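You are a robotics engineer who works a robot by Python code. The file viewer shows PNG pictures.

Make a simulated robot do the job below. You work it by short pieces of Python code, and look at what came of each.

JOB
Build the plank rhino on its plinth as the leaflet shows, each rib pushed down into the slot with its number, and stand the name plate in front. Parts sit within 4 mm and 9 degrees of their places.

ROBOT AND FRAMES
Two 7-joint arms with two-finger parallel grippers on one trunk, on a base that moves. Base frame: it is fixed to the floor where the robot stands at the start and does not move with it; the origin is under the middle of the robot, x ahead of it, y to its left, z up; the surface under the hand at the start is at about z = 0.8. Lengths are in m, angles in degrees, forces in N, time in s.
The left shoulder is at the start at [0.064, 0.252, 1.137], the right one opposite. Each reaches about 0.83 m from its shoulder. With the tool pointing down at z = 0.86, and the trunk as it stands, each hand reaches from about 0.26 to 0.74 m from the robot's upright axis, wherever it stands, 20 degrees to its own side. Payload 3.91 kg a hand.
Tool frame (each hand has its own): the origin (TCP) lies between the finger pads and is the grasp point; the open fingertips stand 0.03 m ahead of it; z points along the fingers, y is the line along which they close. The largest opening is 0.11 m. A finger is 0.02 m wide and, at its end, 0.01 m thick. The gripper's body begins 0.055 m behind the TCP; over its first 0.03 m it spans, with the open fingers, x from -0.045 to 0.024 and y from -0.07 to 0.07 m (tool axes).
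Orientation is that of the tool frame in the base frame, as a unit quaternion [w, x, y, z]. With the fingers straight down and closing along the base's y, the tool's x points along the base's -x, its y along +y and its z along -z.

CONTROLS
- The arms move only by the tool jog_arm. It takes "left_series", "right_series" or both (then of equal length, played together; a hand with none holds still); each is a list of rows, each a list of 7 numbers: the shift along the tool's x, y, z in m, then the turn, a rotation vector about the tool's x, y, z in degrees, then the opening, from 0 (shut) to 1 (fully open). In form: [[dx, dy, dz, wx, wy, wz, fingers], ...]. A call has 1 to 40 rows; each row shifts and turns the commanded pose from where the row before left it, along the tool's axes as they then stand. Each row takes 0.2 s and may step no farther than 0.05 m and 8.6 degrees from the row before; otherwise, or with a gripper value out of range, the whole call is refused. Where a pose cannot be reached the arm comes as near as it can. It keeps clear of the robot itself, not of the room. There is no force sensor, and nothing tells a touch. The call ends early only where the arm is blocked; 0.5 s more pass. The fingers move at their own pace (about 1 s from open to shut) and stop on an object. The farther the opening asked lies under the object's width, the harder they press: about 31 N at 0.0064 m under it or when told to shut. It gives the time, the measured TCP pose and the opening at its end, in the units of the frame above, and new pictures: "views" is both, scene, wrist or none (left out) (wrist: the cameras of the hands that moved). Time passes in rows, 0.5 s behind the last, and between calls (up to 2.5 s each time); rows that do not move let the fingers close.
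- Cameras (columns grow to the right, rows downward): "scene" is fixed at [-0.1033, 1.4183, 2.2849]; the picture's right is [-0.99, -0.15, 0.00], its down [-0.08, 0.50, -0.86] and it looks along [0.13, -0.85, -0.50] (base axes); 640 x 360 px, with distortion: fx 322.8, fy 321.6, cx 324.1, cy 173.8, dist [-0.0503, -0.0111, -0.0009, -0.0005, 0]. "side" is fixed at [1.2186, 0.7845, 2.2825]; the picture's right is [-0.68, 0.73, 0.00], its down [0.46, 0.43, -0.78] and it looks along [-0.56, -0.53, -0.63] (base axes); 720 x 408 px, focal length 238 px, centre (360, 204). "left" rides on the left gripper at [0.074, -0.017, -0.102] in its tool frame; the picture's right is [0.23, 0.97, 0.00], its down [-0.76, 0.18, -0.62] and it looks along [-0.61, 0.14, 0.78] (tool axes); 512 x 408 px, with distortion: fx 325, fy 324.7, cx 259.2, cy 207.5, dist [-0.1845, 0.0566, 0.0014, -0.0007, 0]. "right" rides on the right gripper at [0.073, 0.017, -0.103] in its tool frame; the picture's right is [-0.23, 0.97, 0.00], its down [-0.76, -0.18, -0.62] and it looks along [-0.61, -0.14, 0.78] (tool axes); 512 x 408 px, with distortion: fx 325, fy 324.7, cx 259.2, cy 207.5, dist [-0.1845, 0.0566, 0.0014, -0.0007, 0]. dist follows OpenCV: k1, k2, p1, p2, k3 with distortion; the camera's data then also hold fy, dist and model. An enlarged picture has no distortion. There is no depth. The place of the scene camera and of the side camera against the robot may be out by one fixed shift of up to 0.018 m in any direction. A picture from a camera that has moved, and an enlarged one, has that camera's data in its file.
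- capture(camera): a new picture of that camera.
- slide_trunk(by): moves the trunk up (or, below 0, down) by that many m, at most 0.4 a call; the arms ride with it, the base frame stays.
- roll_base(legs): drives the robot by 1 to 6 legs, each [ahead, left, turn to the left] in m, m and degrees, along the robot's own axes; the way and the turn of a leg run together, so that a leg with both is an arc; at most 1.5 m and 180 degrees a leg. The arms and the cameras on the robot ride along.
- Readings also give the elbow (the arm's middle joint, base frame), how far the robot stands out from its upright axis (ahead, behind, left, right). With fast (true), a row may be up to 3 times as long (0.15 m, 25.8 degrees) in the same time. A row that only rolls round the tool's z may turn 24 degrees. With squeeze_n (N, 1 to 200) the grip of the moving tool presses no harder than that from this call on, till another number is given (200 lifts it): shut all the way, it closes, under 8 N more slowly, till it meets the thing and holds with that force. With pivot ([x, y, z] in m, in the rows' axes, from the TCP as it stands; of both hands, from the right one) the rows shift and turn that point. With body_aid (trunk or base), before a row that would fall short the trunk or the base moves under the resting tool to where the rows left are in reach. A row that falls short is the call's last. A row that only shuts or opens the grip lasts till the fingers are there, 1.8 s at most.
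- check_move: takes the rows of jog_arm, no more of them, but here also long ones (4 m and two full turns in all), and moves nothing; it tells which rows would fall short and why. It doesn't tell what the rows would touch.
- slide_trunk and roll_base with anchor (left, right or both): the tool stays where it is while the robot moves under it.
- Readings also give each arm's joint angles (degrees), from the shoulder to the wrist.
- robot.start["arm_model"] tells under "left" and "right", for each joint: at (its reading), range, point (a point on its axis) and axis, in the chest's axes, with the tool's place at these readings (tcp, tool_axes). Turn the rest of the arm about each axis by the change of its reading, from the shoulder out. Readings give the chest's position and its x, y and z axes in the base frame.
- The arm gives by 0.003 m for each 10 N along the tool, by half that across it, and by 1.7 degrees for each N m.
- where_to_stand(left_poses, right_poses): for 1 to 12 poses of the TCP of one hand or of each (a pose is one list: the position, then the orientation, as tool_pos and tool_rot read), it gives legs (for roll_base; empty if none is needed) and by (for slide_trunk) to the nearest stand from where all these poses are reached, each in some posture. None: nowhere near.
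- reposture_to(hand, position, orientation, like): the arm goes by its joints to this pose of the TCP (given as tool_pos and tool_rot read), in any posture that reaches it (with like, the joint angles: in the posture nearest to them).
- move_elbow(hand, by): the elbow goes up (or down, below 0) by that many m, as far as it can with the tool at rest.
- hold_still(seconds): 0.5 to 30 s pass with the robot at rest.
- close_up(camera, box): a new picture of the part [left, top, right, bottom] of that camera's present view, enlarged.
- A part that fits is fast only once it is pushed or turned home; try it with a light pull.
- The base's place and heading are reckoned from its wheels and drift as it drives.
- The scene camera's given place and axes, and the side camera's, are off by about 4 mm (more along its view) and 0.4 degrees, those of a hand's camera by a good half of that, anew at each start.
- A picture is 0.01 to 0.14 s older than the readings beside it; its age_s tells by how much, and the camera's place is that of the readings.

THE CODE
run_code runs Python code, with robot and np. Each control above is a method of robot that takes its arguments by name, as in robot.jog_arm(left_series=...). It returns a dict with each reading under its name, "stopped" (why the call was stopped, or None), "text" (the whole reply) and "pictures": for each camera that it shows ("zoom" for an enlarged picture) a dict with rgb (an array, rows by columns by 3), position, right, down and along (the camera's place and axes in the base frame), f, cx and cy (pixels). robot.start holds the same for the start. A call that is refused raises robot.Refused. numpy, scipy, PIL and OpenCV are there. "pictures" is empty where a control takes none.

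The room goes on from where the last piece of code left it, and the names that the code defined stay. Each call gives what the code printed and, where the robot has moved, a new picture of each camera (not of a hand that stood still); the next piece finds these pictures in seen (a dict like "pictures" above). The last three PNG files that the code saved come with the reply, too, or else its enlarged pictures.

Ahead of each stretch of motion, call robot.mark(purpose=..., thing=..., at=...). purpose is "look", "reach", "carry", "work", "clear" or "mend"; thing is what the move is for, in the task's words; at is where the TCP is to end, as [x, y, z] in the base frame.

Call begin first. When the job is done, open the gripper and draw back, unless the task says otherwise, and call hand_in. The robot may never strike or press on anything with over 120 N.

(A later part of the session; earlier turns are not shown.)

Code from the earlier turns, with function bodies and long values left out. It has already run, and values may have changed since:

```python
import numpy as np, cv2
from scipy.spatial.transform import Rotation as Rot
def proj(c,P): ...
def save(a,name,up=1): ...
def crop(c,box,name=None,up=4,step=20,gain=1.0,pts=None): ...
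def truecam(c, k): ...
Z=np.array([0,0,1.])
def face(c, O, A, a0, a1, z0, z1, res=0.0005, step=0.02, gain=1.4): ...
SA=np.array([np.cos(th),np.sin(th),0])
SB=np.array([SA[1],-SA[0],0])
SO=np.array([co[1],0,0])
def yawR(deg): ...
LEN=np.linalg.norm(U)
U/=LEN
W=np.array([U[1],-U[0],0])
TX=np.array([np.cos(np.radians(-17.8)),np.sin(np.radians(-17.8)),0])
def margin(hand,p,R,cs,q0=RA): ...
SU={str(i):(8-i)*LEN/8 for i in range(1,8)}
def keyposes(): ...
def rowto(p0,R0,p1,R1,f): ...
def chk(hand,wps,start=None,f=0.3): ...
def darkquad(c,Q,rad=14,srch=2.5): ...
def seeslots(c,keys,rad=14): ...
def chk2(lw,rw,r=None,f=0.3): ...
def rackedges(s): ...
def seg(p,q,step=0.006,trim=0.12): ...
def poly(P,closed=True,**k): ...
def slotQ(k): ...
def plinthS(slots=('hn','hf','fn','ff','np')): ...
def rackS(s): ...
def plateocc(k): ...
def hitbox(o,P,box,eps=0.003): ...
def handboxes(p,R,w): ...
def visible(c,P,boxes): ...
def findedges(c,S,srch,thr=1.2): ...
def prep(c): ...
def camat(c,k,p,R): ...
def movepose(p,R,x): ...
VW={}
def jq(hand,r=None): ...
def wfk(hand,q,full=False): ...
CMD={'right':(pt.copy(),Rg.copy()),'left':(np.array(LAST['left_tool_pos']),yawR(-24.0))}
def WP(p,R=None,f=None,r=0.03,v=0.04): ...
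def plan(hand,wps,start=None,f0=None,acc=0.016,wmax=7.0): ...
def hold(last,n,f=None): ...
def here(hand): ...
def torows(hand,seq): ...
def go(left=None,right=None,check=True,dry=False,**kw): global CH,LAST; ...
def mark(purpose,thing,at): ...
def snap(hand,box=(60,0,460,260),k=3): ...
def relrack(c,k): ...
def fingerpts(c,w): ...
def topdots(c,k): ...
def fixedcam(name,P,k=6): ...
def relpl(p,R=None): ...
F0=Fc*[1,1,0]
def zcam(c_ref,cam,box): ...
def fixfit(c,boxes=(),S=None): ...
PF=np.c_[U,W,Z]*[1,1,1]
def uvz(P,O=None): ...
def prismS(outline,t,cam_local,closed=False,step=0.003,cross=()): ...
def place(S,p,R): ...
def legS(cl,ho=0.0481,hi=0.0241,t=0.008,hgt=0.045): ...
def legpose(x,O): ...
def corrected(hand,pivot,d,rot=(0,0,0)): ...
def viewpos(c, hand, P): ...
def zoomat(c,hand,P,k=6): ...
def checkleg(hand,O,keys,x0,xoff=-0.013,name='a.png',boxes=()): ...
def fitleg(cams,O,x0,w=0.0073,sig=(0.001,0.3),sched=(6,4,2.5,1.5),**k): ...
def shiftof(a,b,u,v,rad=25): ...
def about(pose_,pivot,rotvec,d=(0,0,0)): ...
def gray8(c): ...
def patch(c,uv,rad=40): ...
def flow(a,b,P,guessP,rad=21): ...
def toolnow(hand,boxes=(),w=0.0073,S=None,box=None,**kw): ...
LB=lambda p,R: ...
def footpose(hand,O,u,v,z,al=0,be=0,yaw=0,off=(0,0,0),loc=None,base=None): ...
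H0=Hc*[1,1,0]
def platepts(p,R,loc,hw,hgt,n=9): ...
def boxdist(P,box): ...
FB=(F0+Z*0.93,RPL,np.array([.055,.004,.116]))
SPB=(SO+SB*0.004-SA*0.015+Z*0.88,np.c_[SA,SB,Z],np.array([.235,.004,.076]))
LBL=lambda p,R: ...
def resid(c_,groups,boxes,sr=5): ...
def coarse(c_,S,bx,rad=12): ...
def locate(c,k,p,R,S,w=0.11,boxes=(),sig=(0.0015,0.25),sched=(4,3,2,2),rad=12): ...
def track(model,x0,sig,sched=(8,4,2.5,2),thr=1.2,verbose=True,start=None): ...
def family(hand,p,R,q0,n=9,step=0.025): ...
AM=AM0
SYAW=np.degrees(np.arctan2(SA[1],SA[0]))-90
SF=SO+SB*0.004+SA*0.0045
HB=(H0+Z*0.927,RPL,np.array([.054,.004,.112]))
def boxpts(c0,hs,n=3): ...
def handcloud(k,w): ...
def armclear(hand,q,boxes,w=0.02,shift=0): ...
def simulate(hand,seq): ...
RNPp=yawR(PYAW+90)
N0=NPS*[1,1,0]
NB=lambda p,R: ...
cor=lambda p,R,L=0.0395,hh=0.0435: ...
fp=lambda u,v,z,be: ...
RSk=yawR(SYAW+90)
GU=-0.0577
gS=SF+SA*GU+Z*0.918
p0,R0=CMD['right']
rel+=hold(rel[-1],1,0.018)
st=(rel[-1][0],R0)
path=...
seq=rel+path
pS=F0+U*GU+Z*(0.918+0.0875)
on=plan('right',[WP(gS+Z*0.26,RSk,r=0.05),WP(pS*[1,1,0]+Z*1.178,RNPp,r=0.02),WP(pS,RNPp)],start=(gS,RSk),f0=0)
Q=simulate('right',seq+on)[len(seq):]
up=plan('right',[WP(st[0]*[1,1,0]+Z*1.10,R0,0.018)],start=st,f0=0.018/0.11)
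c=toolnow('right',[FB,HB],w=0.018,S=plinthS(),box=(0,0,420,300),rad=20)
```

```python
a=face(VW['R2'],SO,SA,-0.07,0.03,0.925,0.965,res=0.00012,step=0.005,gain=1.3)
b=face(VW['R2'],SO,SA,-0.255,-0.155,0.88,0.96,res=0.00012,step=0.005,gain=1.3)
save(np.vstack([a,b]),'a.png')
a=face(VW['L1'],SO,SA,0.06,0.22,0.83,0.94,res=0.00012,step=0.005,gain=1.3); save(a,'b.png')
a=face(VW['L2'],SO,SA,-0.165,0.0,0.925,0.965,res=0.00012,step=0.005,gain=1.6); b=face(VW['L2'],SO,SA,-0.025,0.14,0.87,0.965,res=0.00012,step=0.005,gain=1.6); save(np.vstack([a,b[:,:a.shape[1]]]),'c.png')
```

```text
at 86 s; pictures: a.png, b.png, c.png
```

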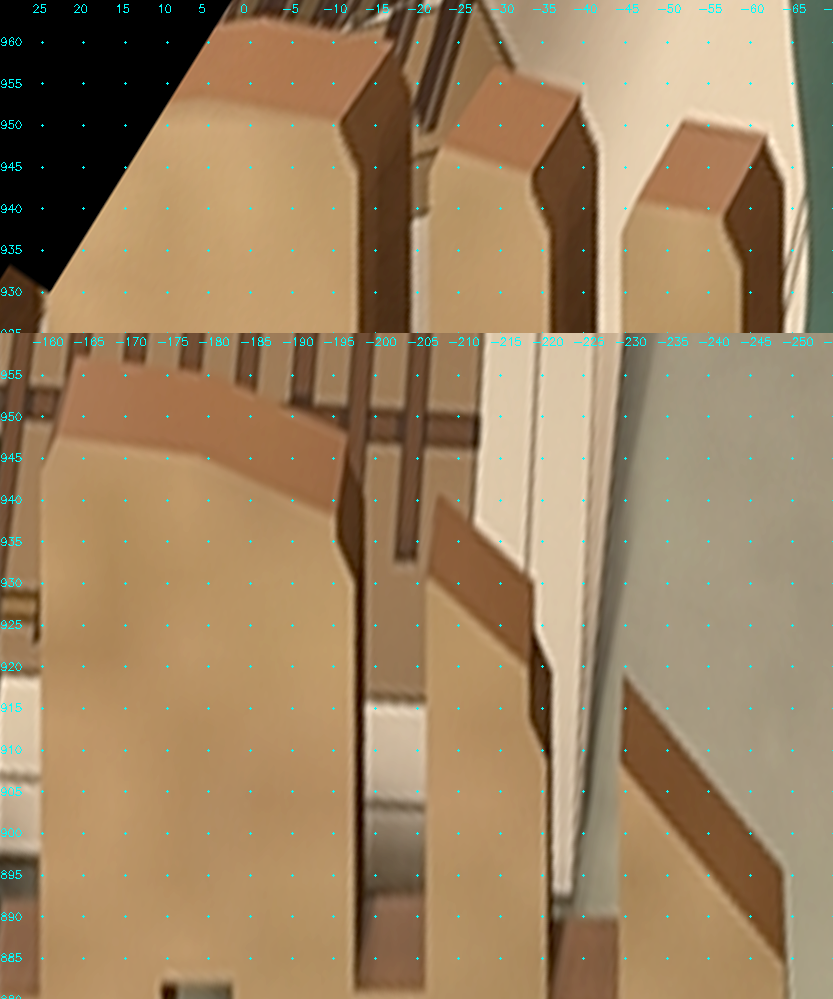

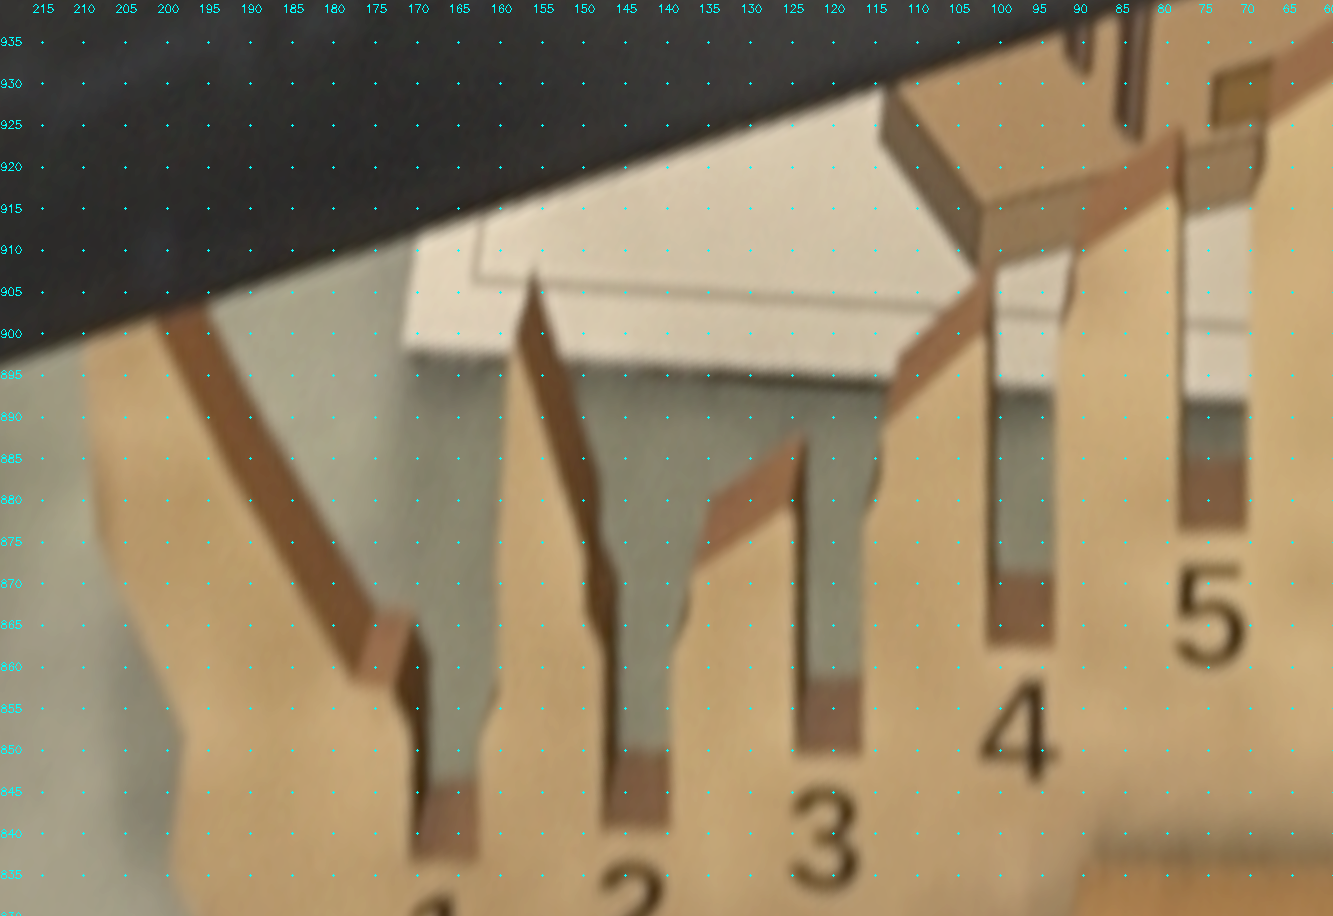

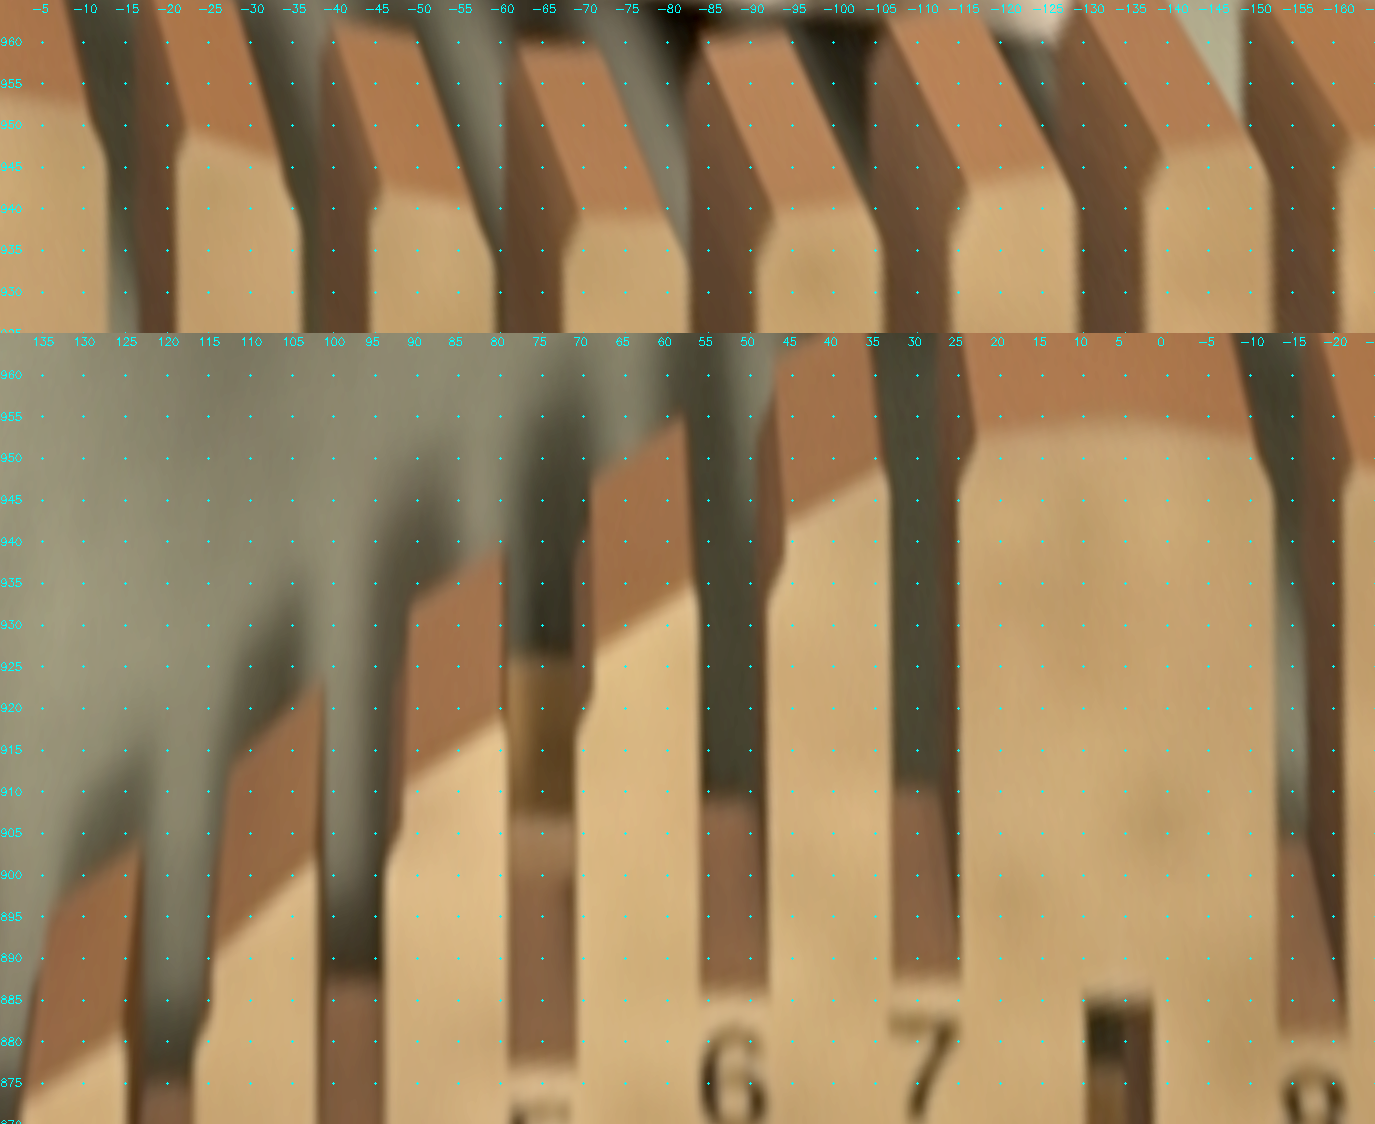

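```python
top=[(201,902),(177.5,858.3),(172.7,858),(170.8,853),(170.8,836.6),(162.4,836.6),(162.4,852),(160.4,857),(160,880),(158,899.5),(150,873),(149.8,866),(147.8,861),(147.8,840.5),(139.4,840.5),(139.4,861),(137.3,866),(137,871.5),(125.5,880),(124.7,878),(124.7,849.5),(116.3,849.5),(116.3,877.5),(114.2,882.5),(114,889.5),(102.3,901),(101.6,899),(101.6,862.3),(93.2,862.3),(93.2,899.5),(91.1,904.5),(91,910),(79.2,918.2),(78.6,916.5),(78.6,876.3),(70.2,876.3),(70.2,916.5),(68.1,921.5),(68,926.3),(56.2,934),(55.6,932),(55.6,885.3),(47.2,885.3),(47.2,932),(45.1,937),(45,941.7),(33.2,948.3),(32.5,946.5),(32.5,887.3),(24.1,887.3),(24.1,946.5),(22,951.7),(5.4,953),(-11,950.7),(-13.4,945),(-13.4,881),(-21.8,881),(-21.8,945),(-22.9,948),(-34.2,944.8),(-34.3,943),(-36.5,938),(-36.5,875.3),(-44.9,875.3),(-44.9,937.5),(-46.4,941.3),(-57.3,939.3),(-59.6,933.5),(-59.6,872.3),(-68,872.3),(-68,933.5),(-69.8,938),(-80.6,938.3),(-82.6,933.5),(-82.6,872),(-91,872),(-91,934),(-93.1,939),(-104.1,940),(-105.7,936.5),(-105.7,874),(-114.1,874),(-114.1,937),(-116.2,942.5),(-127.6,943.8),(-128.8,941),(-128.8,878),(-137.2,878),(-137.2,941),(-139.3,946.2),(-150.4,947.6),(-151.8,944),(-151.8,882),(-160.2,882),(-160.2,944),(-161.8,947.7),(-179,945.2),(-195.6,938),(-195.7,935),(-197.9,930),(-197.9,881),(-206.3,881),(-206.3,930.8),(-218.7,920),(-218.8,914),(-221,909),(-221,879.5),(-229.4,879.5),(-229.4,908.5),(-249,884.5),(-251,826.5)]
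bot=[(-241,827.5),(-238,860),(-225,843),(-202,826),(-183.3,819),(-183.3,882.3),(-174.9,882.3),(-174.9,816),(-142,809),(-100,805.5),(-60,806.5),(-20,810.5),(-0.8,814),(1.2,819),(1.2,885),(9.6,885),(9.6,820),(11,818),(48,830),(90,820),(135,815),(192,821),(199.5,836),(198,852),(208,875),(210,902)]
SPO=(np.array(top+bot)-[5.4,0])*1e-3   # s from the front-leg slot, z as in the stand
from matplotlib.path import Path as _P
```

```text
Traceback (most recent call last):
  File "code88", line 4, in <module>
    from matplotlib.path import Path as _P
ModuleNotFoundError: No module named 'matplotlib'
at 86 s; pictures: none, as the robot has not moved
```

```python
_res=0.0001; _o=np.array([-0.27,0.79]); SMASK=np.zeros((1800,5000),np.uint8)
cv2.fillPoly(SMASK,[np.round((SPO-_o)/_res).astype(np.int32)],1); SMASK=cv2.erode(SMASK,np.ones((5,5),np.uint8))
def spvis(Pl,cl):
    d=cl-Pl; d/=np.linalg.norm(d,axis=1)[:,None]; t=np.arange(0.0006,0.12,0.0006)
    X=Pl[:,None]+d[:,None]*t[None,:,None]; ins=np.abs(X[...,1])<0.0039
    i=np.clip(((X[...,2]-_o[1])/_res).astype(int),0,1799); j=np.clip(((X[...,0]-_o[0])/_res).astype(int),0,4999)
    return ~((SMASK[i,j]>0)&ins).any(1)
def spineS(cl,smin=-0.26,smax=0.17,zmin=0.838,step=0.003):
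    o_=SPO[:len(top)]; out=[]
    for i in range(len(o_)-1):
        p,q=o_[i],o_[i+1]; d=q-p; L=np.linalg.norm(d)
        if L<0.006: continue
        nr=np.array([d[1],-d[0]]); front=nr@(cl[[0,2]]-p)>0
        for s in(-1,1):
            if front or s*(cl[1]-s*0.004)>0: out.append(seg([p[0],s*0.004,p[1]],[q[0],s*0.004,q[1]],step,0.2))
        if abs(d[0])>0.008 and d[0]<0 and p[1]>0.85 and abs(d[0])>0.9*abs(d[1]) and L>0.009:
            for e in(p,q): out.append(seg([e[0],-0.004,e[1]],[e[0],0.004,e[1]],0.002,0.25))
    for s0,zt in((0,0.885),(-LEN,0.8823)):
        sd=np.sign(cl[1])*0.004
        out.append(poly([[s0-0.0042,sd,0.838],[s0-0.0042,sd,zt],[s0+0.0042,sd,zt],[s0+0.0042,sd,0.838]],closed=False,step=step,trim=0.2))
    S=np.vstack(out); S=S[(S[:,0]>smin)&(S[:,0]<smax)&(S[:,2]>zmin)]
    return S[spvis(S[:,:3],cl)]
SP0=(SO+SA*0.0054+SB*0.004,np.c_[SA,-SB,Z])
def fitspine(cams,pose,sig=(0.002,0.002,0.001,0.5,0.15,0.3),boxes=None,sched=(6,4,2.5,2),piv=(-0.06,0,0.92),show=None,start=None,**kw):
    p,R=pose; pv=np.array(piv); Ss=[spineS(R.T@(c_['position']-p),**kw) for c_ in cams]
    def ps(x):
        R2=R@Rot.from_rotvec(np.radians(x[3:])).as_matrix(); return p+R@pv+R@x[:3]-R2@pv,R2
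    def model(x):
        pp,RR=ps(x); return [(c_,place(S,pp,RR),(boxes[i] if boxes else [])) for i,(c_,S) in enumerate(zip(cams,Ss))]
    x,sd,D=track(model,np.zeros(6),sig,sched,start=start)
    print('  spine shift (s, toward robot, z) mm',(x[:3]*1e3).round(2),'turn',x[3:].round(2),'sd',(sd[:3]*1e3).round(2),sd[3:].round(2))
    if show:
        c_,S,bx=model(x)[0]; v=visible(c_,S[:,:3],bx); uv=proj(c_,S[v,:3]); l,t=np.maximum(uv.min(0)-30,0); r_,b=uv.max(0)+30
        crop(c_,(l,t,r_,b),show,up=max(1,int(min(1400/(r_-l),1000/(b-t)))),step=200,gain=1.4,pts=uv)
    return ps(x)
c=VW['R7']; sp=fitspine([c],SP0,boxes=[handboxes(*c['tool'],0.018)],show='a.png')
for k in('R2','L1','L2'):
    c=VW[k]; print(k); fitspine([c],SP0,boxes=[handboxes(*c['tool'],0.11)] if c.get('tool') else None)
```

```text
edges [592] of [610] rms 0.39
  spine shift (s, toward robot, z) mm [ 0.92 -0.93 -1.38] turn [-0.62  0.22  0.1 ] sd [0.1  0.26 0.21] [0.1  0.05 0.05]
R2
  edges [466] of [483] rms 0.36
  spine shift (s, toward robot, z) mm [ 0.36  0.18 -0.17] turn [0.16 0.05 0.08] sd [0.06 0.1  0.17] [0.1  0.06 0.05]
L1
  edges [557] of [568] rms 0.43
  spine shift (s, toward robot, z) mm [0.03 1.35 1.4 ] turn [ 0.02  0.19 -0.09] sd [0.06 0.14 0.14] [0.16 0.05 0.04]
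L2
  edges [1112] of [1145] rms 0.37
  spine shift (s, toward robot, z) mm [0.66 0.45 1.67] turn [ 0.42  0.34 -0.3 ] sd [0.03 0.04 0.1 ] [0.05 0.03 0.01]
at 86 s; pictures: a.png
```

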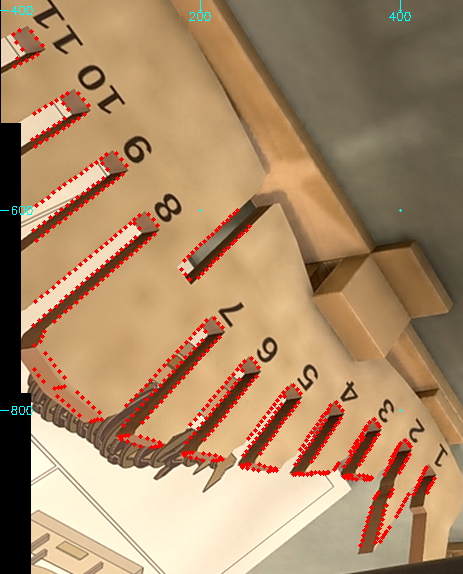

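```python
gS=SP0[0]+SA*(GU+0.0004)+Z*0.918
path=plan('right',[WP(gS*[1,1,0]+Z*1.105,RSk,0.03,r=0.09),WP(gS+Z*0.04,RSk,r=0.01),WP(gS,RSk,v=0.025)])
Q=simulate('right',path); print(min(armclear('right',q,dict(F=FB),0.03)['F'][0] for q in Q),Q[-1].round())
mark('reach','spine',gS)
go(right=path)
M=snap('right',(60,0,420,260)); c=truecam(M,'R'); VW['R8']=c
sp=fitspine([c],SP0,boxes=[handboxes(*c['tool'],0.03)],show='a.png',sched=(14,8,4,2.5,2))
p,R=c['tool']; print('tool in spine frame',(sp[1].T@(p-sp[0])*1e3).round(2), np.degrees(Rot.from_matrix(sp[1].T@R@(SP0[1].T@RSk).T).as_rotvec()).round(2))
print('reading-cmd',((p-gS)@SP0[1]*1e3).round(2))
```

```text
110 [  96.  -14. -115.   31.  107.  -73.  -53.]
right t=89.5 rows=15 pos [ 0.7436 -0.05    0.9191] err mm [0.  0.7 1.1] deg [0.09 0.07 0.17] w 0.0304 q [96, -13, -112, 33, 104, -74, -51]
  edges [238] of [310] rms 0.41
  spine shift (s, toward robot, z) mm [0.69 1.32 2.23] turn [-0.2   0.08 -0.5 ] sd [0.11 0.03 0.21] [0.04 0.12 0.03]
tool in spine frame [-56.38  -0.61 916.73] [ 0.28 -0.07  0.7 ]
reading-cmd [1.6  0.67 0.96]
at 90 s; pictures: scene, right, side, a.png
```

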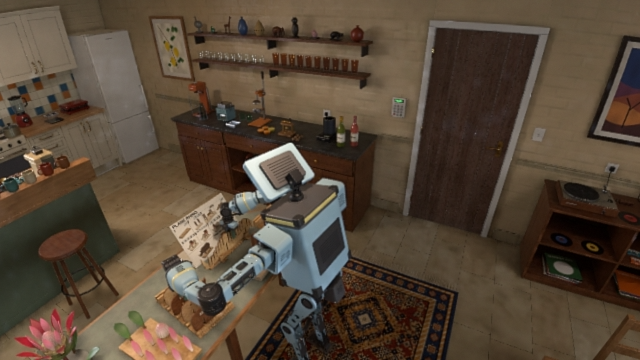

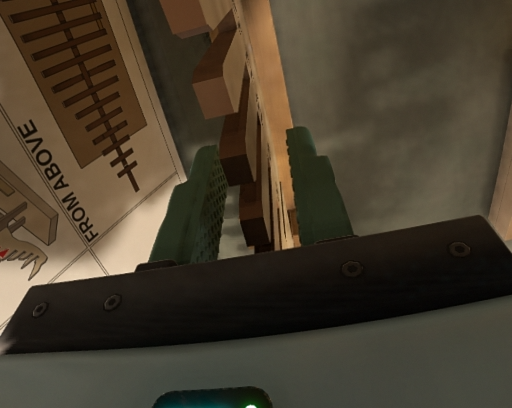

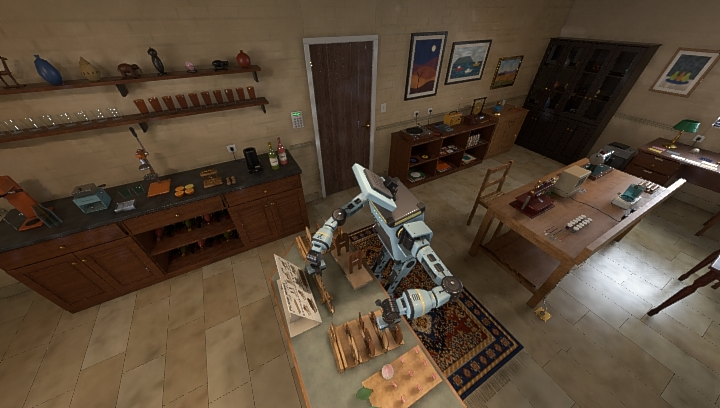

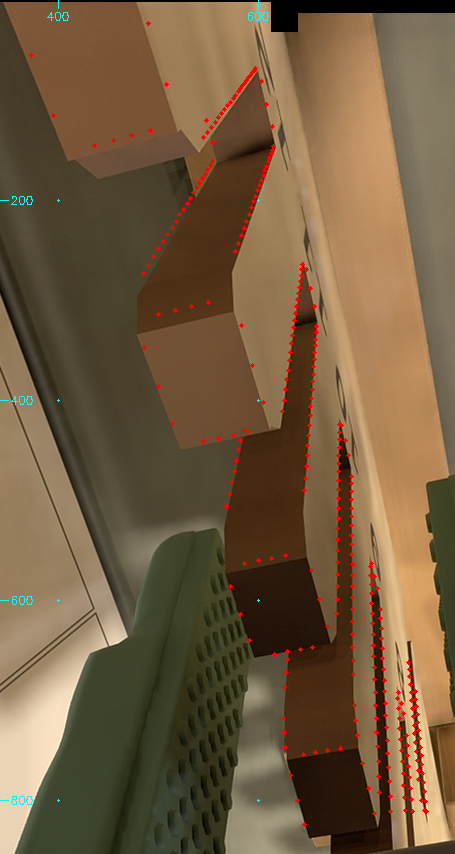

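```python
RS1=Rot.from_rotvec(Z*np.radians(-0.5)).as_matrix()@RSk
g1=gS-SB*0.0005-SA*0.0006
go(right=[(g1,RS1,0.022/0.11),(g1,RS1,0.0)])
M=snap('right',(60,0,420,260)); c=truecam(M,'R'); VW['R9']=c
sp=fitspine([c],sp,boxes=[handboxes(*c['tool'],0.007)],show='a.png',sched=(10,6,4,2.5,2))
p,R=c['tool']; print('tool in spine frame',(sp[1].T@(p-sp[0])*1e3).round(2), np.degrees(Rot.from_matrix(sp[1].T@R@(SP0[1].T@RSk).T).as_rotvec()).round(2))
print('reading-cmd',((p-g1)@SP0[1]*1e3).round(2))
```

```text
right t=90.2 rows=2 pos [ 0.7432 -0.051   0.918 ] err mm [0.3 0.1 0. ] deg [0.09 0.07 0.1 ] w 0.008 q [96, -13, -112, 33, 104, -74, -51]
  edges [165] of [179] rms 0.33
  spine shift (s, toward robot, z) mm [ 0.56 -1.06  0.55] turn [0.3  0.08 0.06] sd [0.04 0.03 0.11] [0.04 0.07 0.05]
tool in spine frame [-57.12   0.11 916.48] [ 0.07 -0.24  0.05]
reading-cmd [ 2.02 -0.15  1.26]
at 90 s; pictures: scene, right, side, a.png
```

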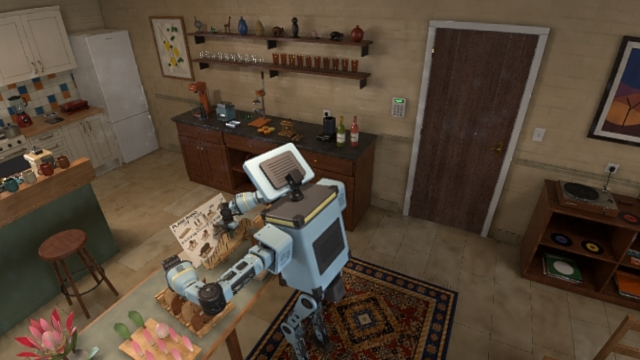

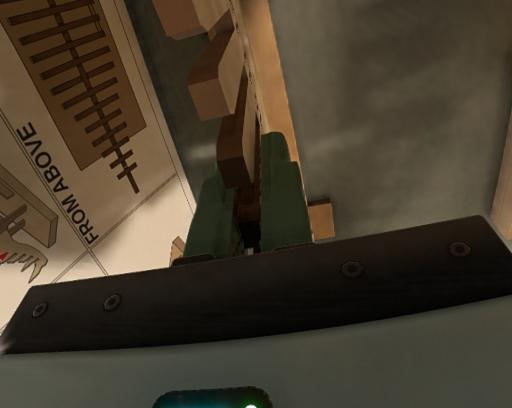

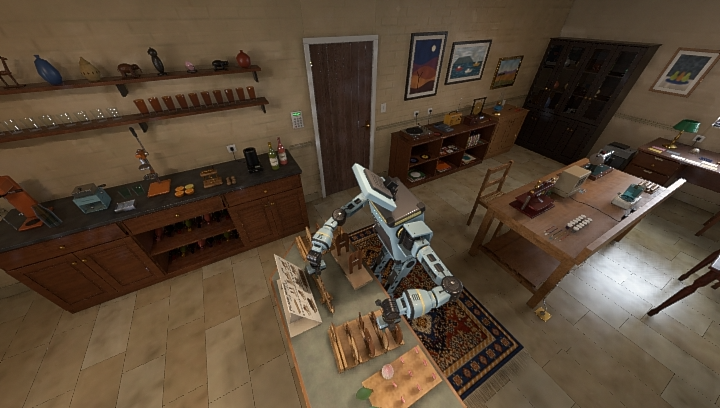

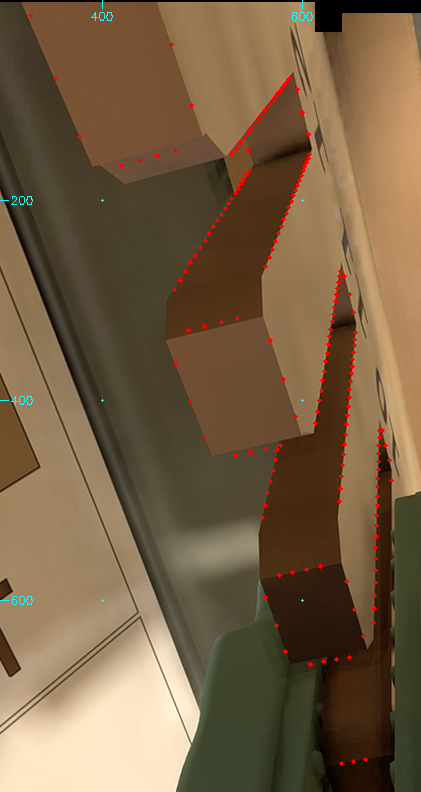

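```python
STN=['2','3','4','5','6','7','F']+[str(k) for k in range(8,15)]+['H','15','16']
SUa=dict(SU,F=0.0,H=-LEN)
top0=dict(zip(STN,[866,883,904.5,921.5,937,951.3,953,950,943,938.3,938.7,941.7,946,948.5,945.2,935,914]))
zb0=dict(zip(STN,[840.5,849.5,862.3,876.3,885.3,887.3,885,881,875.3,872.3,872,874,878,882,882.3,881,879.5]))
th0=np.r_[[top0[k] for k in STN],[zb0[k] for k in STN],4.2,2.2,5.0,884.5]
def outline(th):
    n=len(STN); tp=th[:n]; zb=th[n:2*n]; h,fw,fh,zt=th[2*n:]
    ss=np.r_[[SUa[k]*1e3 for k in STN],-254.4]; zz=np.r_[tp,zt]; con=lambda s:np.interp(-s,-ss,zz)
    P=[(195.6,902),(172.1,858.3),(167.3,858),(161.41+h,853),(161.41+h,836.6),(161.41-h,836.6),(161.41-h,852),(155,857),(154.6,880),(152.6,899.5),(144.6,873)]
    for i,k in enumerate(STN):
        s=ss[i]
        if k in 'FH': P.append((s,tp[i])); continue
        sides=[]
        for sg in(1,-1):
            zc=con(s+sg*(h+fw)) if not(k=='2' and sg==1) else 872
            if zc>=tp[i]: a=[(s+sg*(h+fw),zc),(s+sg*(h+fw),tp[i]-1e-3)]
            else:
                z0_=con(s+sg*h); t=np.clip((z0_-(tp[i]-fh))/(fh+z0_-zc),0,1); a=[(s+sg*(h+fw*t),z0_+(zc-z0_)*t)]*2
            sides.append(a+[(s+sg*h,min(tp[i]-fh,con(s+sg*h))),(s+sg*h,zb[i])])
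        P+=sides[0]+sides[1][::-1]
    P+=[(-254.4,zt),(-256.4,826.5)]; nt=len(P)
    B=[(a-5.4,z) for a,z in bot]; iH=STN.index('H'); iF=STN.index('F')
    B[4:8]=[(-LEN*1e3-h,819),(-LEN*1e3-h,zb[iH]),(-LEN*1e3+h,zb[iH]),(-LEN*1e3+h,816)]; B[13:17]=[(-h,819),(-h,zb[iF]),(h,zb[iF]),(h,820)]
    return np.array(P+B)*1e-3,nt
def setspine(th):
    global SPO,NT,SMASK
    SPO,NT=outline(th); SMASK=np.zeros((1800,5000),np.uint8); cv2.fillPoly(SMASK,[np.round((SPO-_o)/_res).astype(np.int32)],1); SMASK=cv2.erode(SMASK,np.ones((5,5),np.uint8))
def spineI(cl,smin=-0.26,smax=0.17,zmin=0.838,step=0.003):
    # samples as (i,j,t,y,cross) on the outline
    I=[]
    for i in list(range(NT-1))+[NT+4,NT+5,NT+6,NT+13,NT+14,NT+15]:
        p,q=SPO[i],SPO[i+1]; d=q-p; L=np.linalg.norm(d)
        if L<0.0048: continue
        front=np.array([d[1],-d[0]])@(cl[[0,2]]-p)>0; n=max(2,int(L/step)); tr=min(0.25,0.003/L)
        for s in(-1,1):
            if front or s*(cl[1]-s*0.004)>0: I+=[(i,i+1,t,s*0.004,0) for t in np.linspace(tr,1-tr,n)]
        if d[0]<-0.008 and i<NT and p[1]>0.85 and abs(d[0])>0.9*abs(d[1]) and L>0.009:
            for e in(0,1): I+=[(i,i+1,e,y,1) for y in(-0.0022,-0.0008,0.0008,0.0022)]
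    I=np.array(I); S=fromI(I,SPO); ok=(S[:,0]>smin)&(S[:,0]<smax)&(S[:,2]>zmin); I=I[ok]
    return I[spvis(S[ok,:3],cl)]
def fromI(I,O):
    p=O[I[:,0].astype(int)]; q=O[I[:,1].astype(int)]; m=p+(q-p)*I[:,2:3]; d=(q-p)/np.maximum(np.linalg.norm(q-p,axis=1),1e-9)[:,None]; cr=I[:,4]
    return np.c_[m[:,0],I[:,3],m[:,1],d[:,0]*(1-cr),cr,d[:,1]*(1-cr)]
def spineS(cl,**kw): return fromI(spineI(cl,**kw),SPO)
setspine(th0)
names=['R1','R2','L1','L2','R7','R8','R9']; wv=dict(R7=0.018,R8=0.03,R9=0.008)
cams=[VW[k] for k in names]; bxs=[handboxes(*c_['tool'],wv.get(k,0.11)) for k,c_ in zip(names,cams)]
poses=[fitspine([c_],sp if k in('R8','R9') else SP0,boxes=[b],sched=(12,8,4,2.5,2) if k in('R8','R9') else (6,4,2.5,2)) for k,c_,b in zip(names,cams,bxs)]
Is=[spineI(R_.T@(c_['position']-p_)) for c_,(p_,R_) in zip(cams,poses)]
pv=np.array([-0.06,0,0.92]); nth=len(th0)
def model(x):
    O,_=outline(x[:nth]); out=[]
    for i,c_ in enumerate(cams):
        y=x[nth+6*i:nth+6*i+6]; p_,R_=poses[i]; R2=R_@Rot.from_rotvec(np.radians(y[3:])).as_matrix()
        out.append((c_,place(fromI(Is[i],O),p_+R_@pv+R_@y[:3]*1e-3-R2@pv,R2),bxs[i]))
    return out
x,sd,D=track(model,np.r_[th0,np.zeros(6*len(cams))],np.r_[np.ones(nth-4)*0.7,0.2,0.3,0.5,1,np.tile([1,1,0.7,0.3,0.2,0.3],len(cams))],(4,3,2))
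print(dict(zip(STN,x[:17].round(1))));print(dict(zip(STN,x[17:34].round(1))));print(x[34:38],sd[34:38]); print(x[nth:].reshape(-1,6).round(2))
THS=x[:nth].copy(); setspine(THS)
c=VW['R9']; sp=fitspine([c],poses[-1],boxes=[handboxes(*c['tool'],0.008)],show='a.png',sched=(6,4,2.5,2))
p,R=c['tool']; print('tool in spine frame',(sp[1].T@(p-sp[0])*1e3).round(2), np.degrees(Rot.from_matrix(sp[1].T@R@(SP0[1].T@RSk).T).as_rotvec()).round(2))
```

```text
edges [98] of [98] rms 0.26
  spine shift (s, toward robot, z) mm [0.25 1.69 1.24] turn [0.35 0.08 0.21] sd [0.2  0.83 0.74] [0.43 0.13 0.25]
  edges [482] of [508] rms 0.35
  spine shift (s, toward robot, z) mm [ 0.44  0.15 -0.2 ] turn [0.18 0.1  0.04] sd [0.06 0.1  0.17] [0.1  0.06 0.05]
  edges [587] of [600] rms 0.41
  spine shift (s, toward robot, z) mm [-0.13  1.14  1.31] turn [ 0.08  0.17 -0.07] sd [0.06 0.13 0.13] [0.15 0.05 0.04]
  edges [1162] of [1199] rms 0.37
  spine shift (s, toward robot, z) mm [0.56 0.36 1.25] turn [ 0.36  0.37 -0.31] sd [0.03 0.04 0.09] [0.05 0.03 0.01]
  edges [606] of [624] rms 0.35
  spine shift (s, toward robot, z) mm [ 1.   -1.18 -1.5 ] turn [-0.5   0.2   0.05] sd [0.1  0.26 0.2 ] [0.1  0.04 0.05]
  edges [313] of [313] rms 0.38
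  spine shift (s, toward robot, z) mm [ 0.06  0.93 -1.19] turn [-0.31 -0.08  0.02] sd [0.03 0.01 0.09] [0.03 0.06 0.02]
  edges [189] of [189] rms 0.43
  spine shift (s, toward robot, z) mm [-0.25  0.06  0.11] turn [-0.09 -0.15 -0.09] sd [0.03 0.03 0.09] [0.04 0.06 0.05]
  edges [96, 485, 591, 1166, 612, 315, 189] of [96, 508, 600, 1202, 619, 315, 190] rms 0.33
{'2': np.float64(866.5), '3': np.float64(882.6), '4': np.float64(904.4), '5': np.float64(920.6), '6': np.float64(936.5), '7': np.float64(950.5), 'F': np.float64(954.1), '8': np.float64(949.9), '9': np.float64(942.7), '10': np.float64(938.4), '11': np.float64(938.5), '12': np.float64(941.5), '13': np.float64(946.4), '14': np.float64(948.9), 'H': np.float64(945.8), '15': np.float64(935.7), '16': np.float64(914.5)}
{'2': np.float64(840.6), '3': np.float64(849.6), '4': np.float64(862.4), '5': np.float64(876.3), '6': np.float64(885.2), '7': np.float64(887.1), 'F': np.float64(885.5), '8': np.float64(881.1), '9': np.float64(875.4), '10': np.float64(872.3), '11': np.float64(871.7), '12': np.float64(873.9), '13': np.float64(877.9), '14': np.float64(881.5), 'H': np.float64(882.6), '15': np.float64(881.8), '16': np.float64(879.3)}
[  4.2594   2.2438   4.9455 885.3883] [0.0089 0.0169 0.1069 0.298 ]
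[[-0.06  0.3   0.1   0.02  0.04 -0.04]
 [-0.08  0.11 -0.17 -0.01 -0.02 -0.08]
 [ 0.03 -0.03 -0.33 -0.03 -0.02 -0.07]
 [-0.03 -0.07 -0.35  0.06 -0.07 -0.03]
 [-0.12  0.35  0.94  0.39  0.18 -0.12]
 [ 0.09 -0.03 -0.18  0.01  0.05  0.03]
 [ 0.1  -0.02 -0.2   0.02  0.    0.07]]
  edges [188] of [190] rms 0.19
  spine shift (s, toward robot, z) mm [ 0.1  -0.02 -0.2 ] turn [0.02 0.   0.07] sd [0.03 0.03 0.07] [0.04 0.05 0.04]
tool in spine frame [-56.98   0.07 916.56] [ 0.14 -0.1   0.07]
at 90 s; pictures: a.png
```

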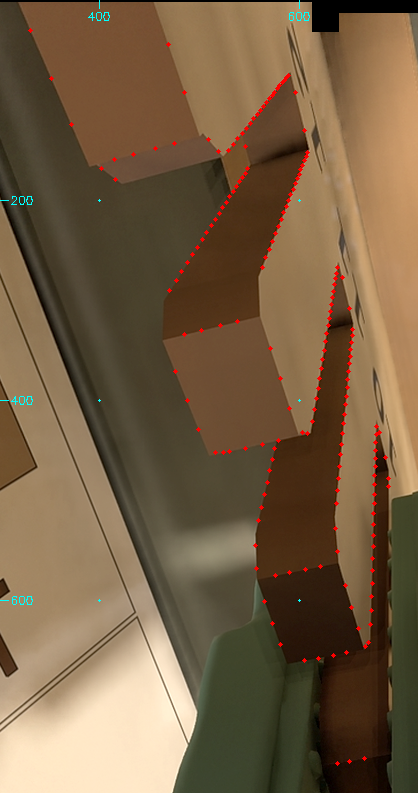

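```python
p,R=VW['R9']['tool']
SPH=(R.T@(sp[0]-p),R.T@sp[1])      # spine frame in the tool frame
RSP=np.c_[U,-W,Z]; PH=np.array([-LEN,0,0.8175]); PFm=np.array([0,0,0.8175])
def spinepose(u,v,zH,th=0,yaw=0,off=(0,0,0),roll=0):
    """tool pose that puts the spine's hind mouth at u,v (mm from H0), height zH; th tail down"""
    Rs=Rot.from_rotvec(Z*np.radians(yaw)).as_matrix()@Rot.from_rotvec(W*np.radians(th)+U*np.radians(roll)).as_matrix()@RSP
    ps=H0*[1,1,0]+U*u*1e-3+W*v*1e-3+Z*zH-Rs@PH
    Rt=Rs@SPH[1].T; return (ps-Rt@SPH[0]-PF@np.array(off)*1e-3,Rt,0.0)
def spinenow(tool):
    p,R=tool; ps=p+R@SPH[0]; Rs=R@SPH[1]
    print(' hind mouth',uvz(ps+Rs@PH,H0*[1,1,0]).round(2),'front mouth',uvz(ps+Rs@PFm,F0*[1,1,0]).round(2),'pitch %.2f roll %.2f'%(np.degrees(Rs[2,0]),np.degrees(Rs[:,2]@W))); return ps,Rs
hv=spinepose(-4.0,0,1.0485,3.2); spinenow(hv[:2])
p0,R0=CMD['right']
path=plan('right',[WP(p0+Z*0.04,R0,v=0.02,r=0.005),WP(p0*[1,1,0]+Z*1.19,R0,r=0.07),WP(hv[0]*[1,1,0]+Z*1.19,hv[1],r=0.025),WP(hv[0],hv[1],v=0.02)])
for s in path:
    ps=s[0]+s[1]@SPH[0]; Rs=s[1]@SPH[1]; print(uvz(ps+Rs@PH,H0*[1,1,0]).round(0),uvz(ps+Rs@PFm,F0*[1,1,0]).round(0))
```

```text
hind mouth [  -4.    -0.  1048.5] front mouth [  -4.29   -0.   1058.8 ] pitch 3.20 roll -0.00
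[  3. 252. 827.] [  3. 261. 826.]
[  3. 252. 845.] [  3. 261. 845.]
[  3. 252. 864.] [  3. 261. 864.]
[  3. 252. 892.] [  3. 261. 892.]
[  3. 252. 931.] [  3. 261. 930.]
[  3. 252. 969.] [  3. 261. 969.]
[   3.  252. 1008.] [   3.  261. 1007.]
[   3.  249. 1046.] [   3.  258. 1046.]
[   2.  230. 1078.] [   2.  238. 1078.]
[   2.  195. 1089.] [   2.  202. 1091.]
[   1.  157. 1088.] [   0.  163. 1092.]
[  -1.  120. 1087.] [  -1.  124. 1093.]
[  -2.   82. 1086.] [  -2.   85. 1093.]
[  -3.   45. 1085.] [  -3.   47. 1094.]
[  -3.   19. 1084.] [  -3.   19. 1094.]
[  -4.    3. 1074.] [  -4.    3. 1084.]
[  -4.   -0. 1056.] [  -4.   -0. 1066.]
[  -4.   -0. 1049.] [  -4.   -0. 1059.]
at 90 s; pictures: none, as the robot has not moved
```

```python
mark('carry','spine',spinepose(0,0,0.905)[0])
go(right=path)
M=snap('right',(0,0,420,300)); c=truecam(M,'R'); VW['R10']=c
p,R=c['tool']; spw=(p+R@SPH[0],R@SPH[1])
sp2=fitspine([c],spw,boxes=[handboxes(p,R,0.008)],sched=(6,4,2.5,2))
print('tool in spine frame',(sp2[1].T@(p-sp2[0])*1e3).round(2), np.degrees(Rot.from_matrix(sp2[1].T@R@(SP0[1].T@RSk).T).as_rotvec()).round(2))
spb=lambda p,R:(p+R@(SPH[0]+SPH[1]@[-0.025,0,0.88]),R@SPH[1],np.array([0.235,0.0045,0.077]))
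c2=locate(M,'R',p,R,plinthS(),w=0.008,boxes=[spb(p,R),FB,HB,(N0*[1,1,0]+Z*0.85,PF,np.array([0.05,0.004,0.025]))],rad=20); print(relpl(*c2['tool']),uvz(c2['tool'][0],CMD['right'][0])); spinenow(c2['tool'])
crop(c2,(0,0,c2['rgb'].shape[1],c2['rgb'].shape[0]),'a.png',up=1,step=200,gain=1.5,pts=c2['found'])
Dv=fixedcam('side',[H0+Z*0.82-U*0.08,F0+Z*1.2+U*0.22,F0+Z*0.82+U*0.22,H0+Z*1.2-U*0.08]); crop(Dv,(0,0,Dv['rgb'].shape[1],Dv['rgb'].shape[0]),'b.png',up=2,step=200,gain=1.7)
```

```text
right t=94.1 rows=18 pos [0.4917 0.0035 1.1548] err mm [ 0.7 -1.9  0.3] deg [-0.13 -0.07 -0.2 ] w 0.008 q [134, 18, -100, 117, 117, -74, -5]
  edges [189] of [189] rms 0.26
  spine shift (s, toward robot, z) mm [0.05 0.01 0.02] turn [-0.03 -0.    0.02] sd [0.03 0.03 0.08] [0.04 0.05 0.04]
tool in spine frame [-57.03   0.05 916.54] [ 0.17 -0.09  0.05]
  edges [26] of [26] rms 0.30
  coarse [0. 5.] shift mm [-0.46 -0.84 -0.29] turn deg [-0.14  0.07  0.01] sd [1.04 1.1  1.46] [0.18 0.18 0.13]
u -67.86 v -0.82 z 1.1551 | z-axis toward U 3.15 W -0.17, yaw 57.21 [-1.1479 -0.7489  0.556 ]
 hind mouth [  -5.42   -1.02 1049.37] front mouth [  -5.68   -0.7  1059.19] pitch 3.05 roll 0.03
at 94 s; pictures: scene, right, side, a.png, b.png
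```

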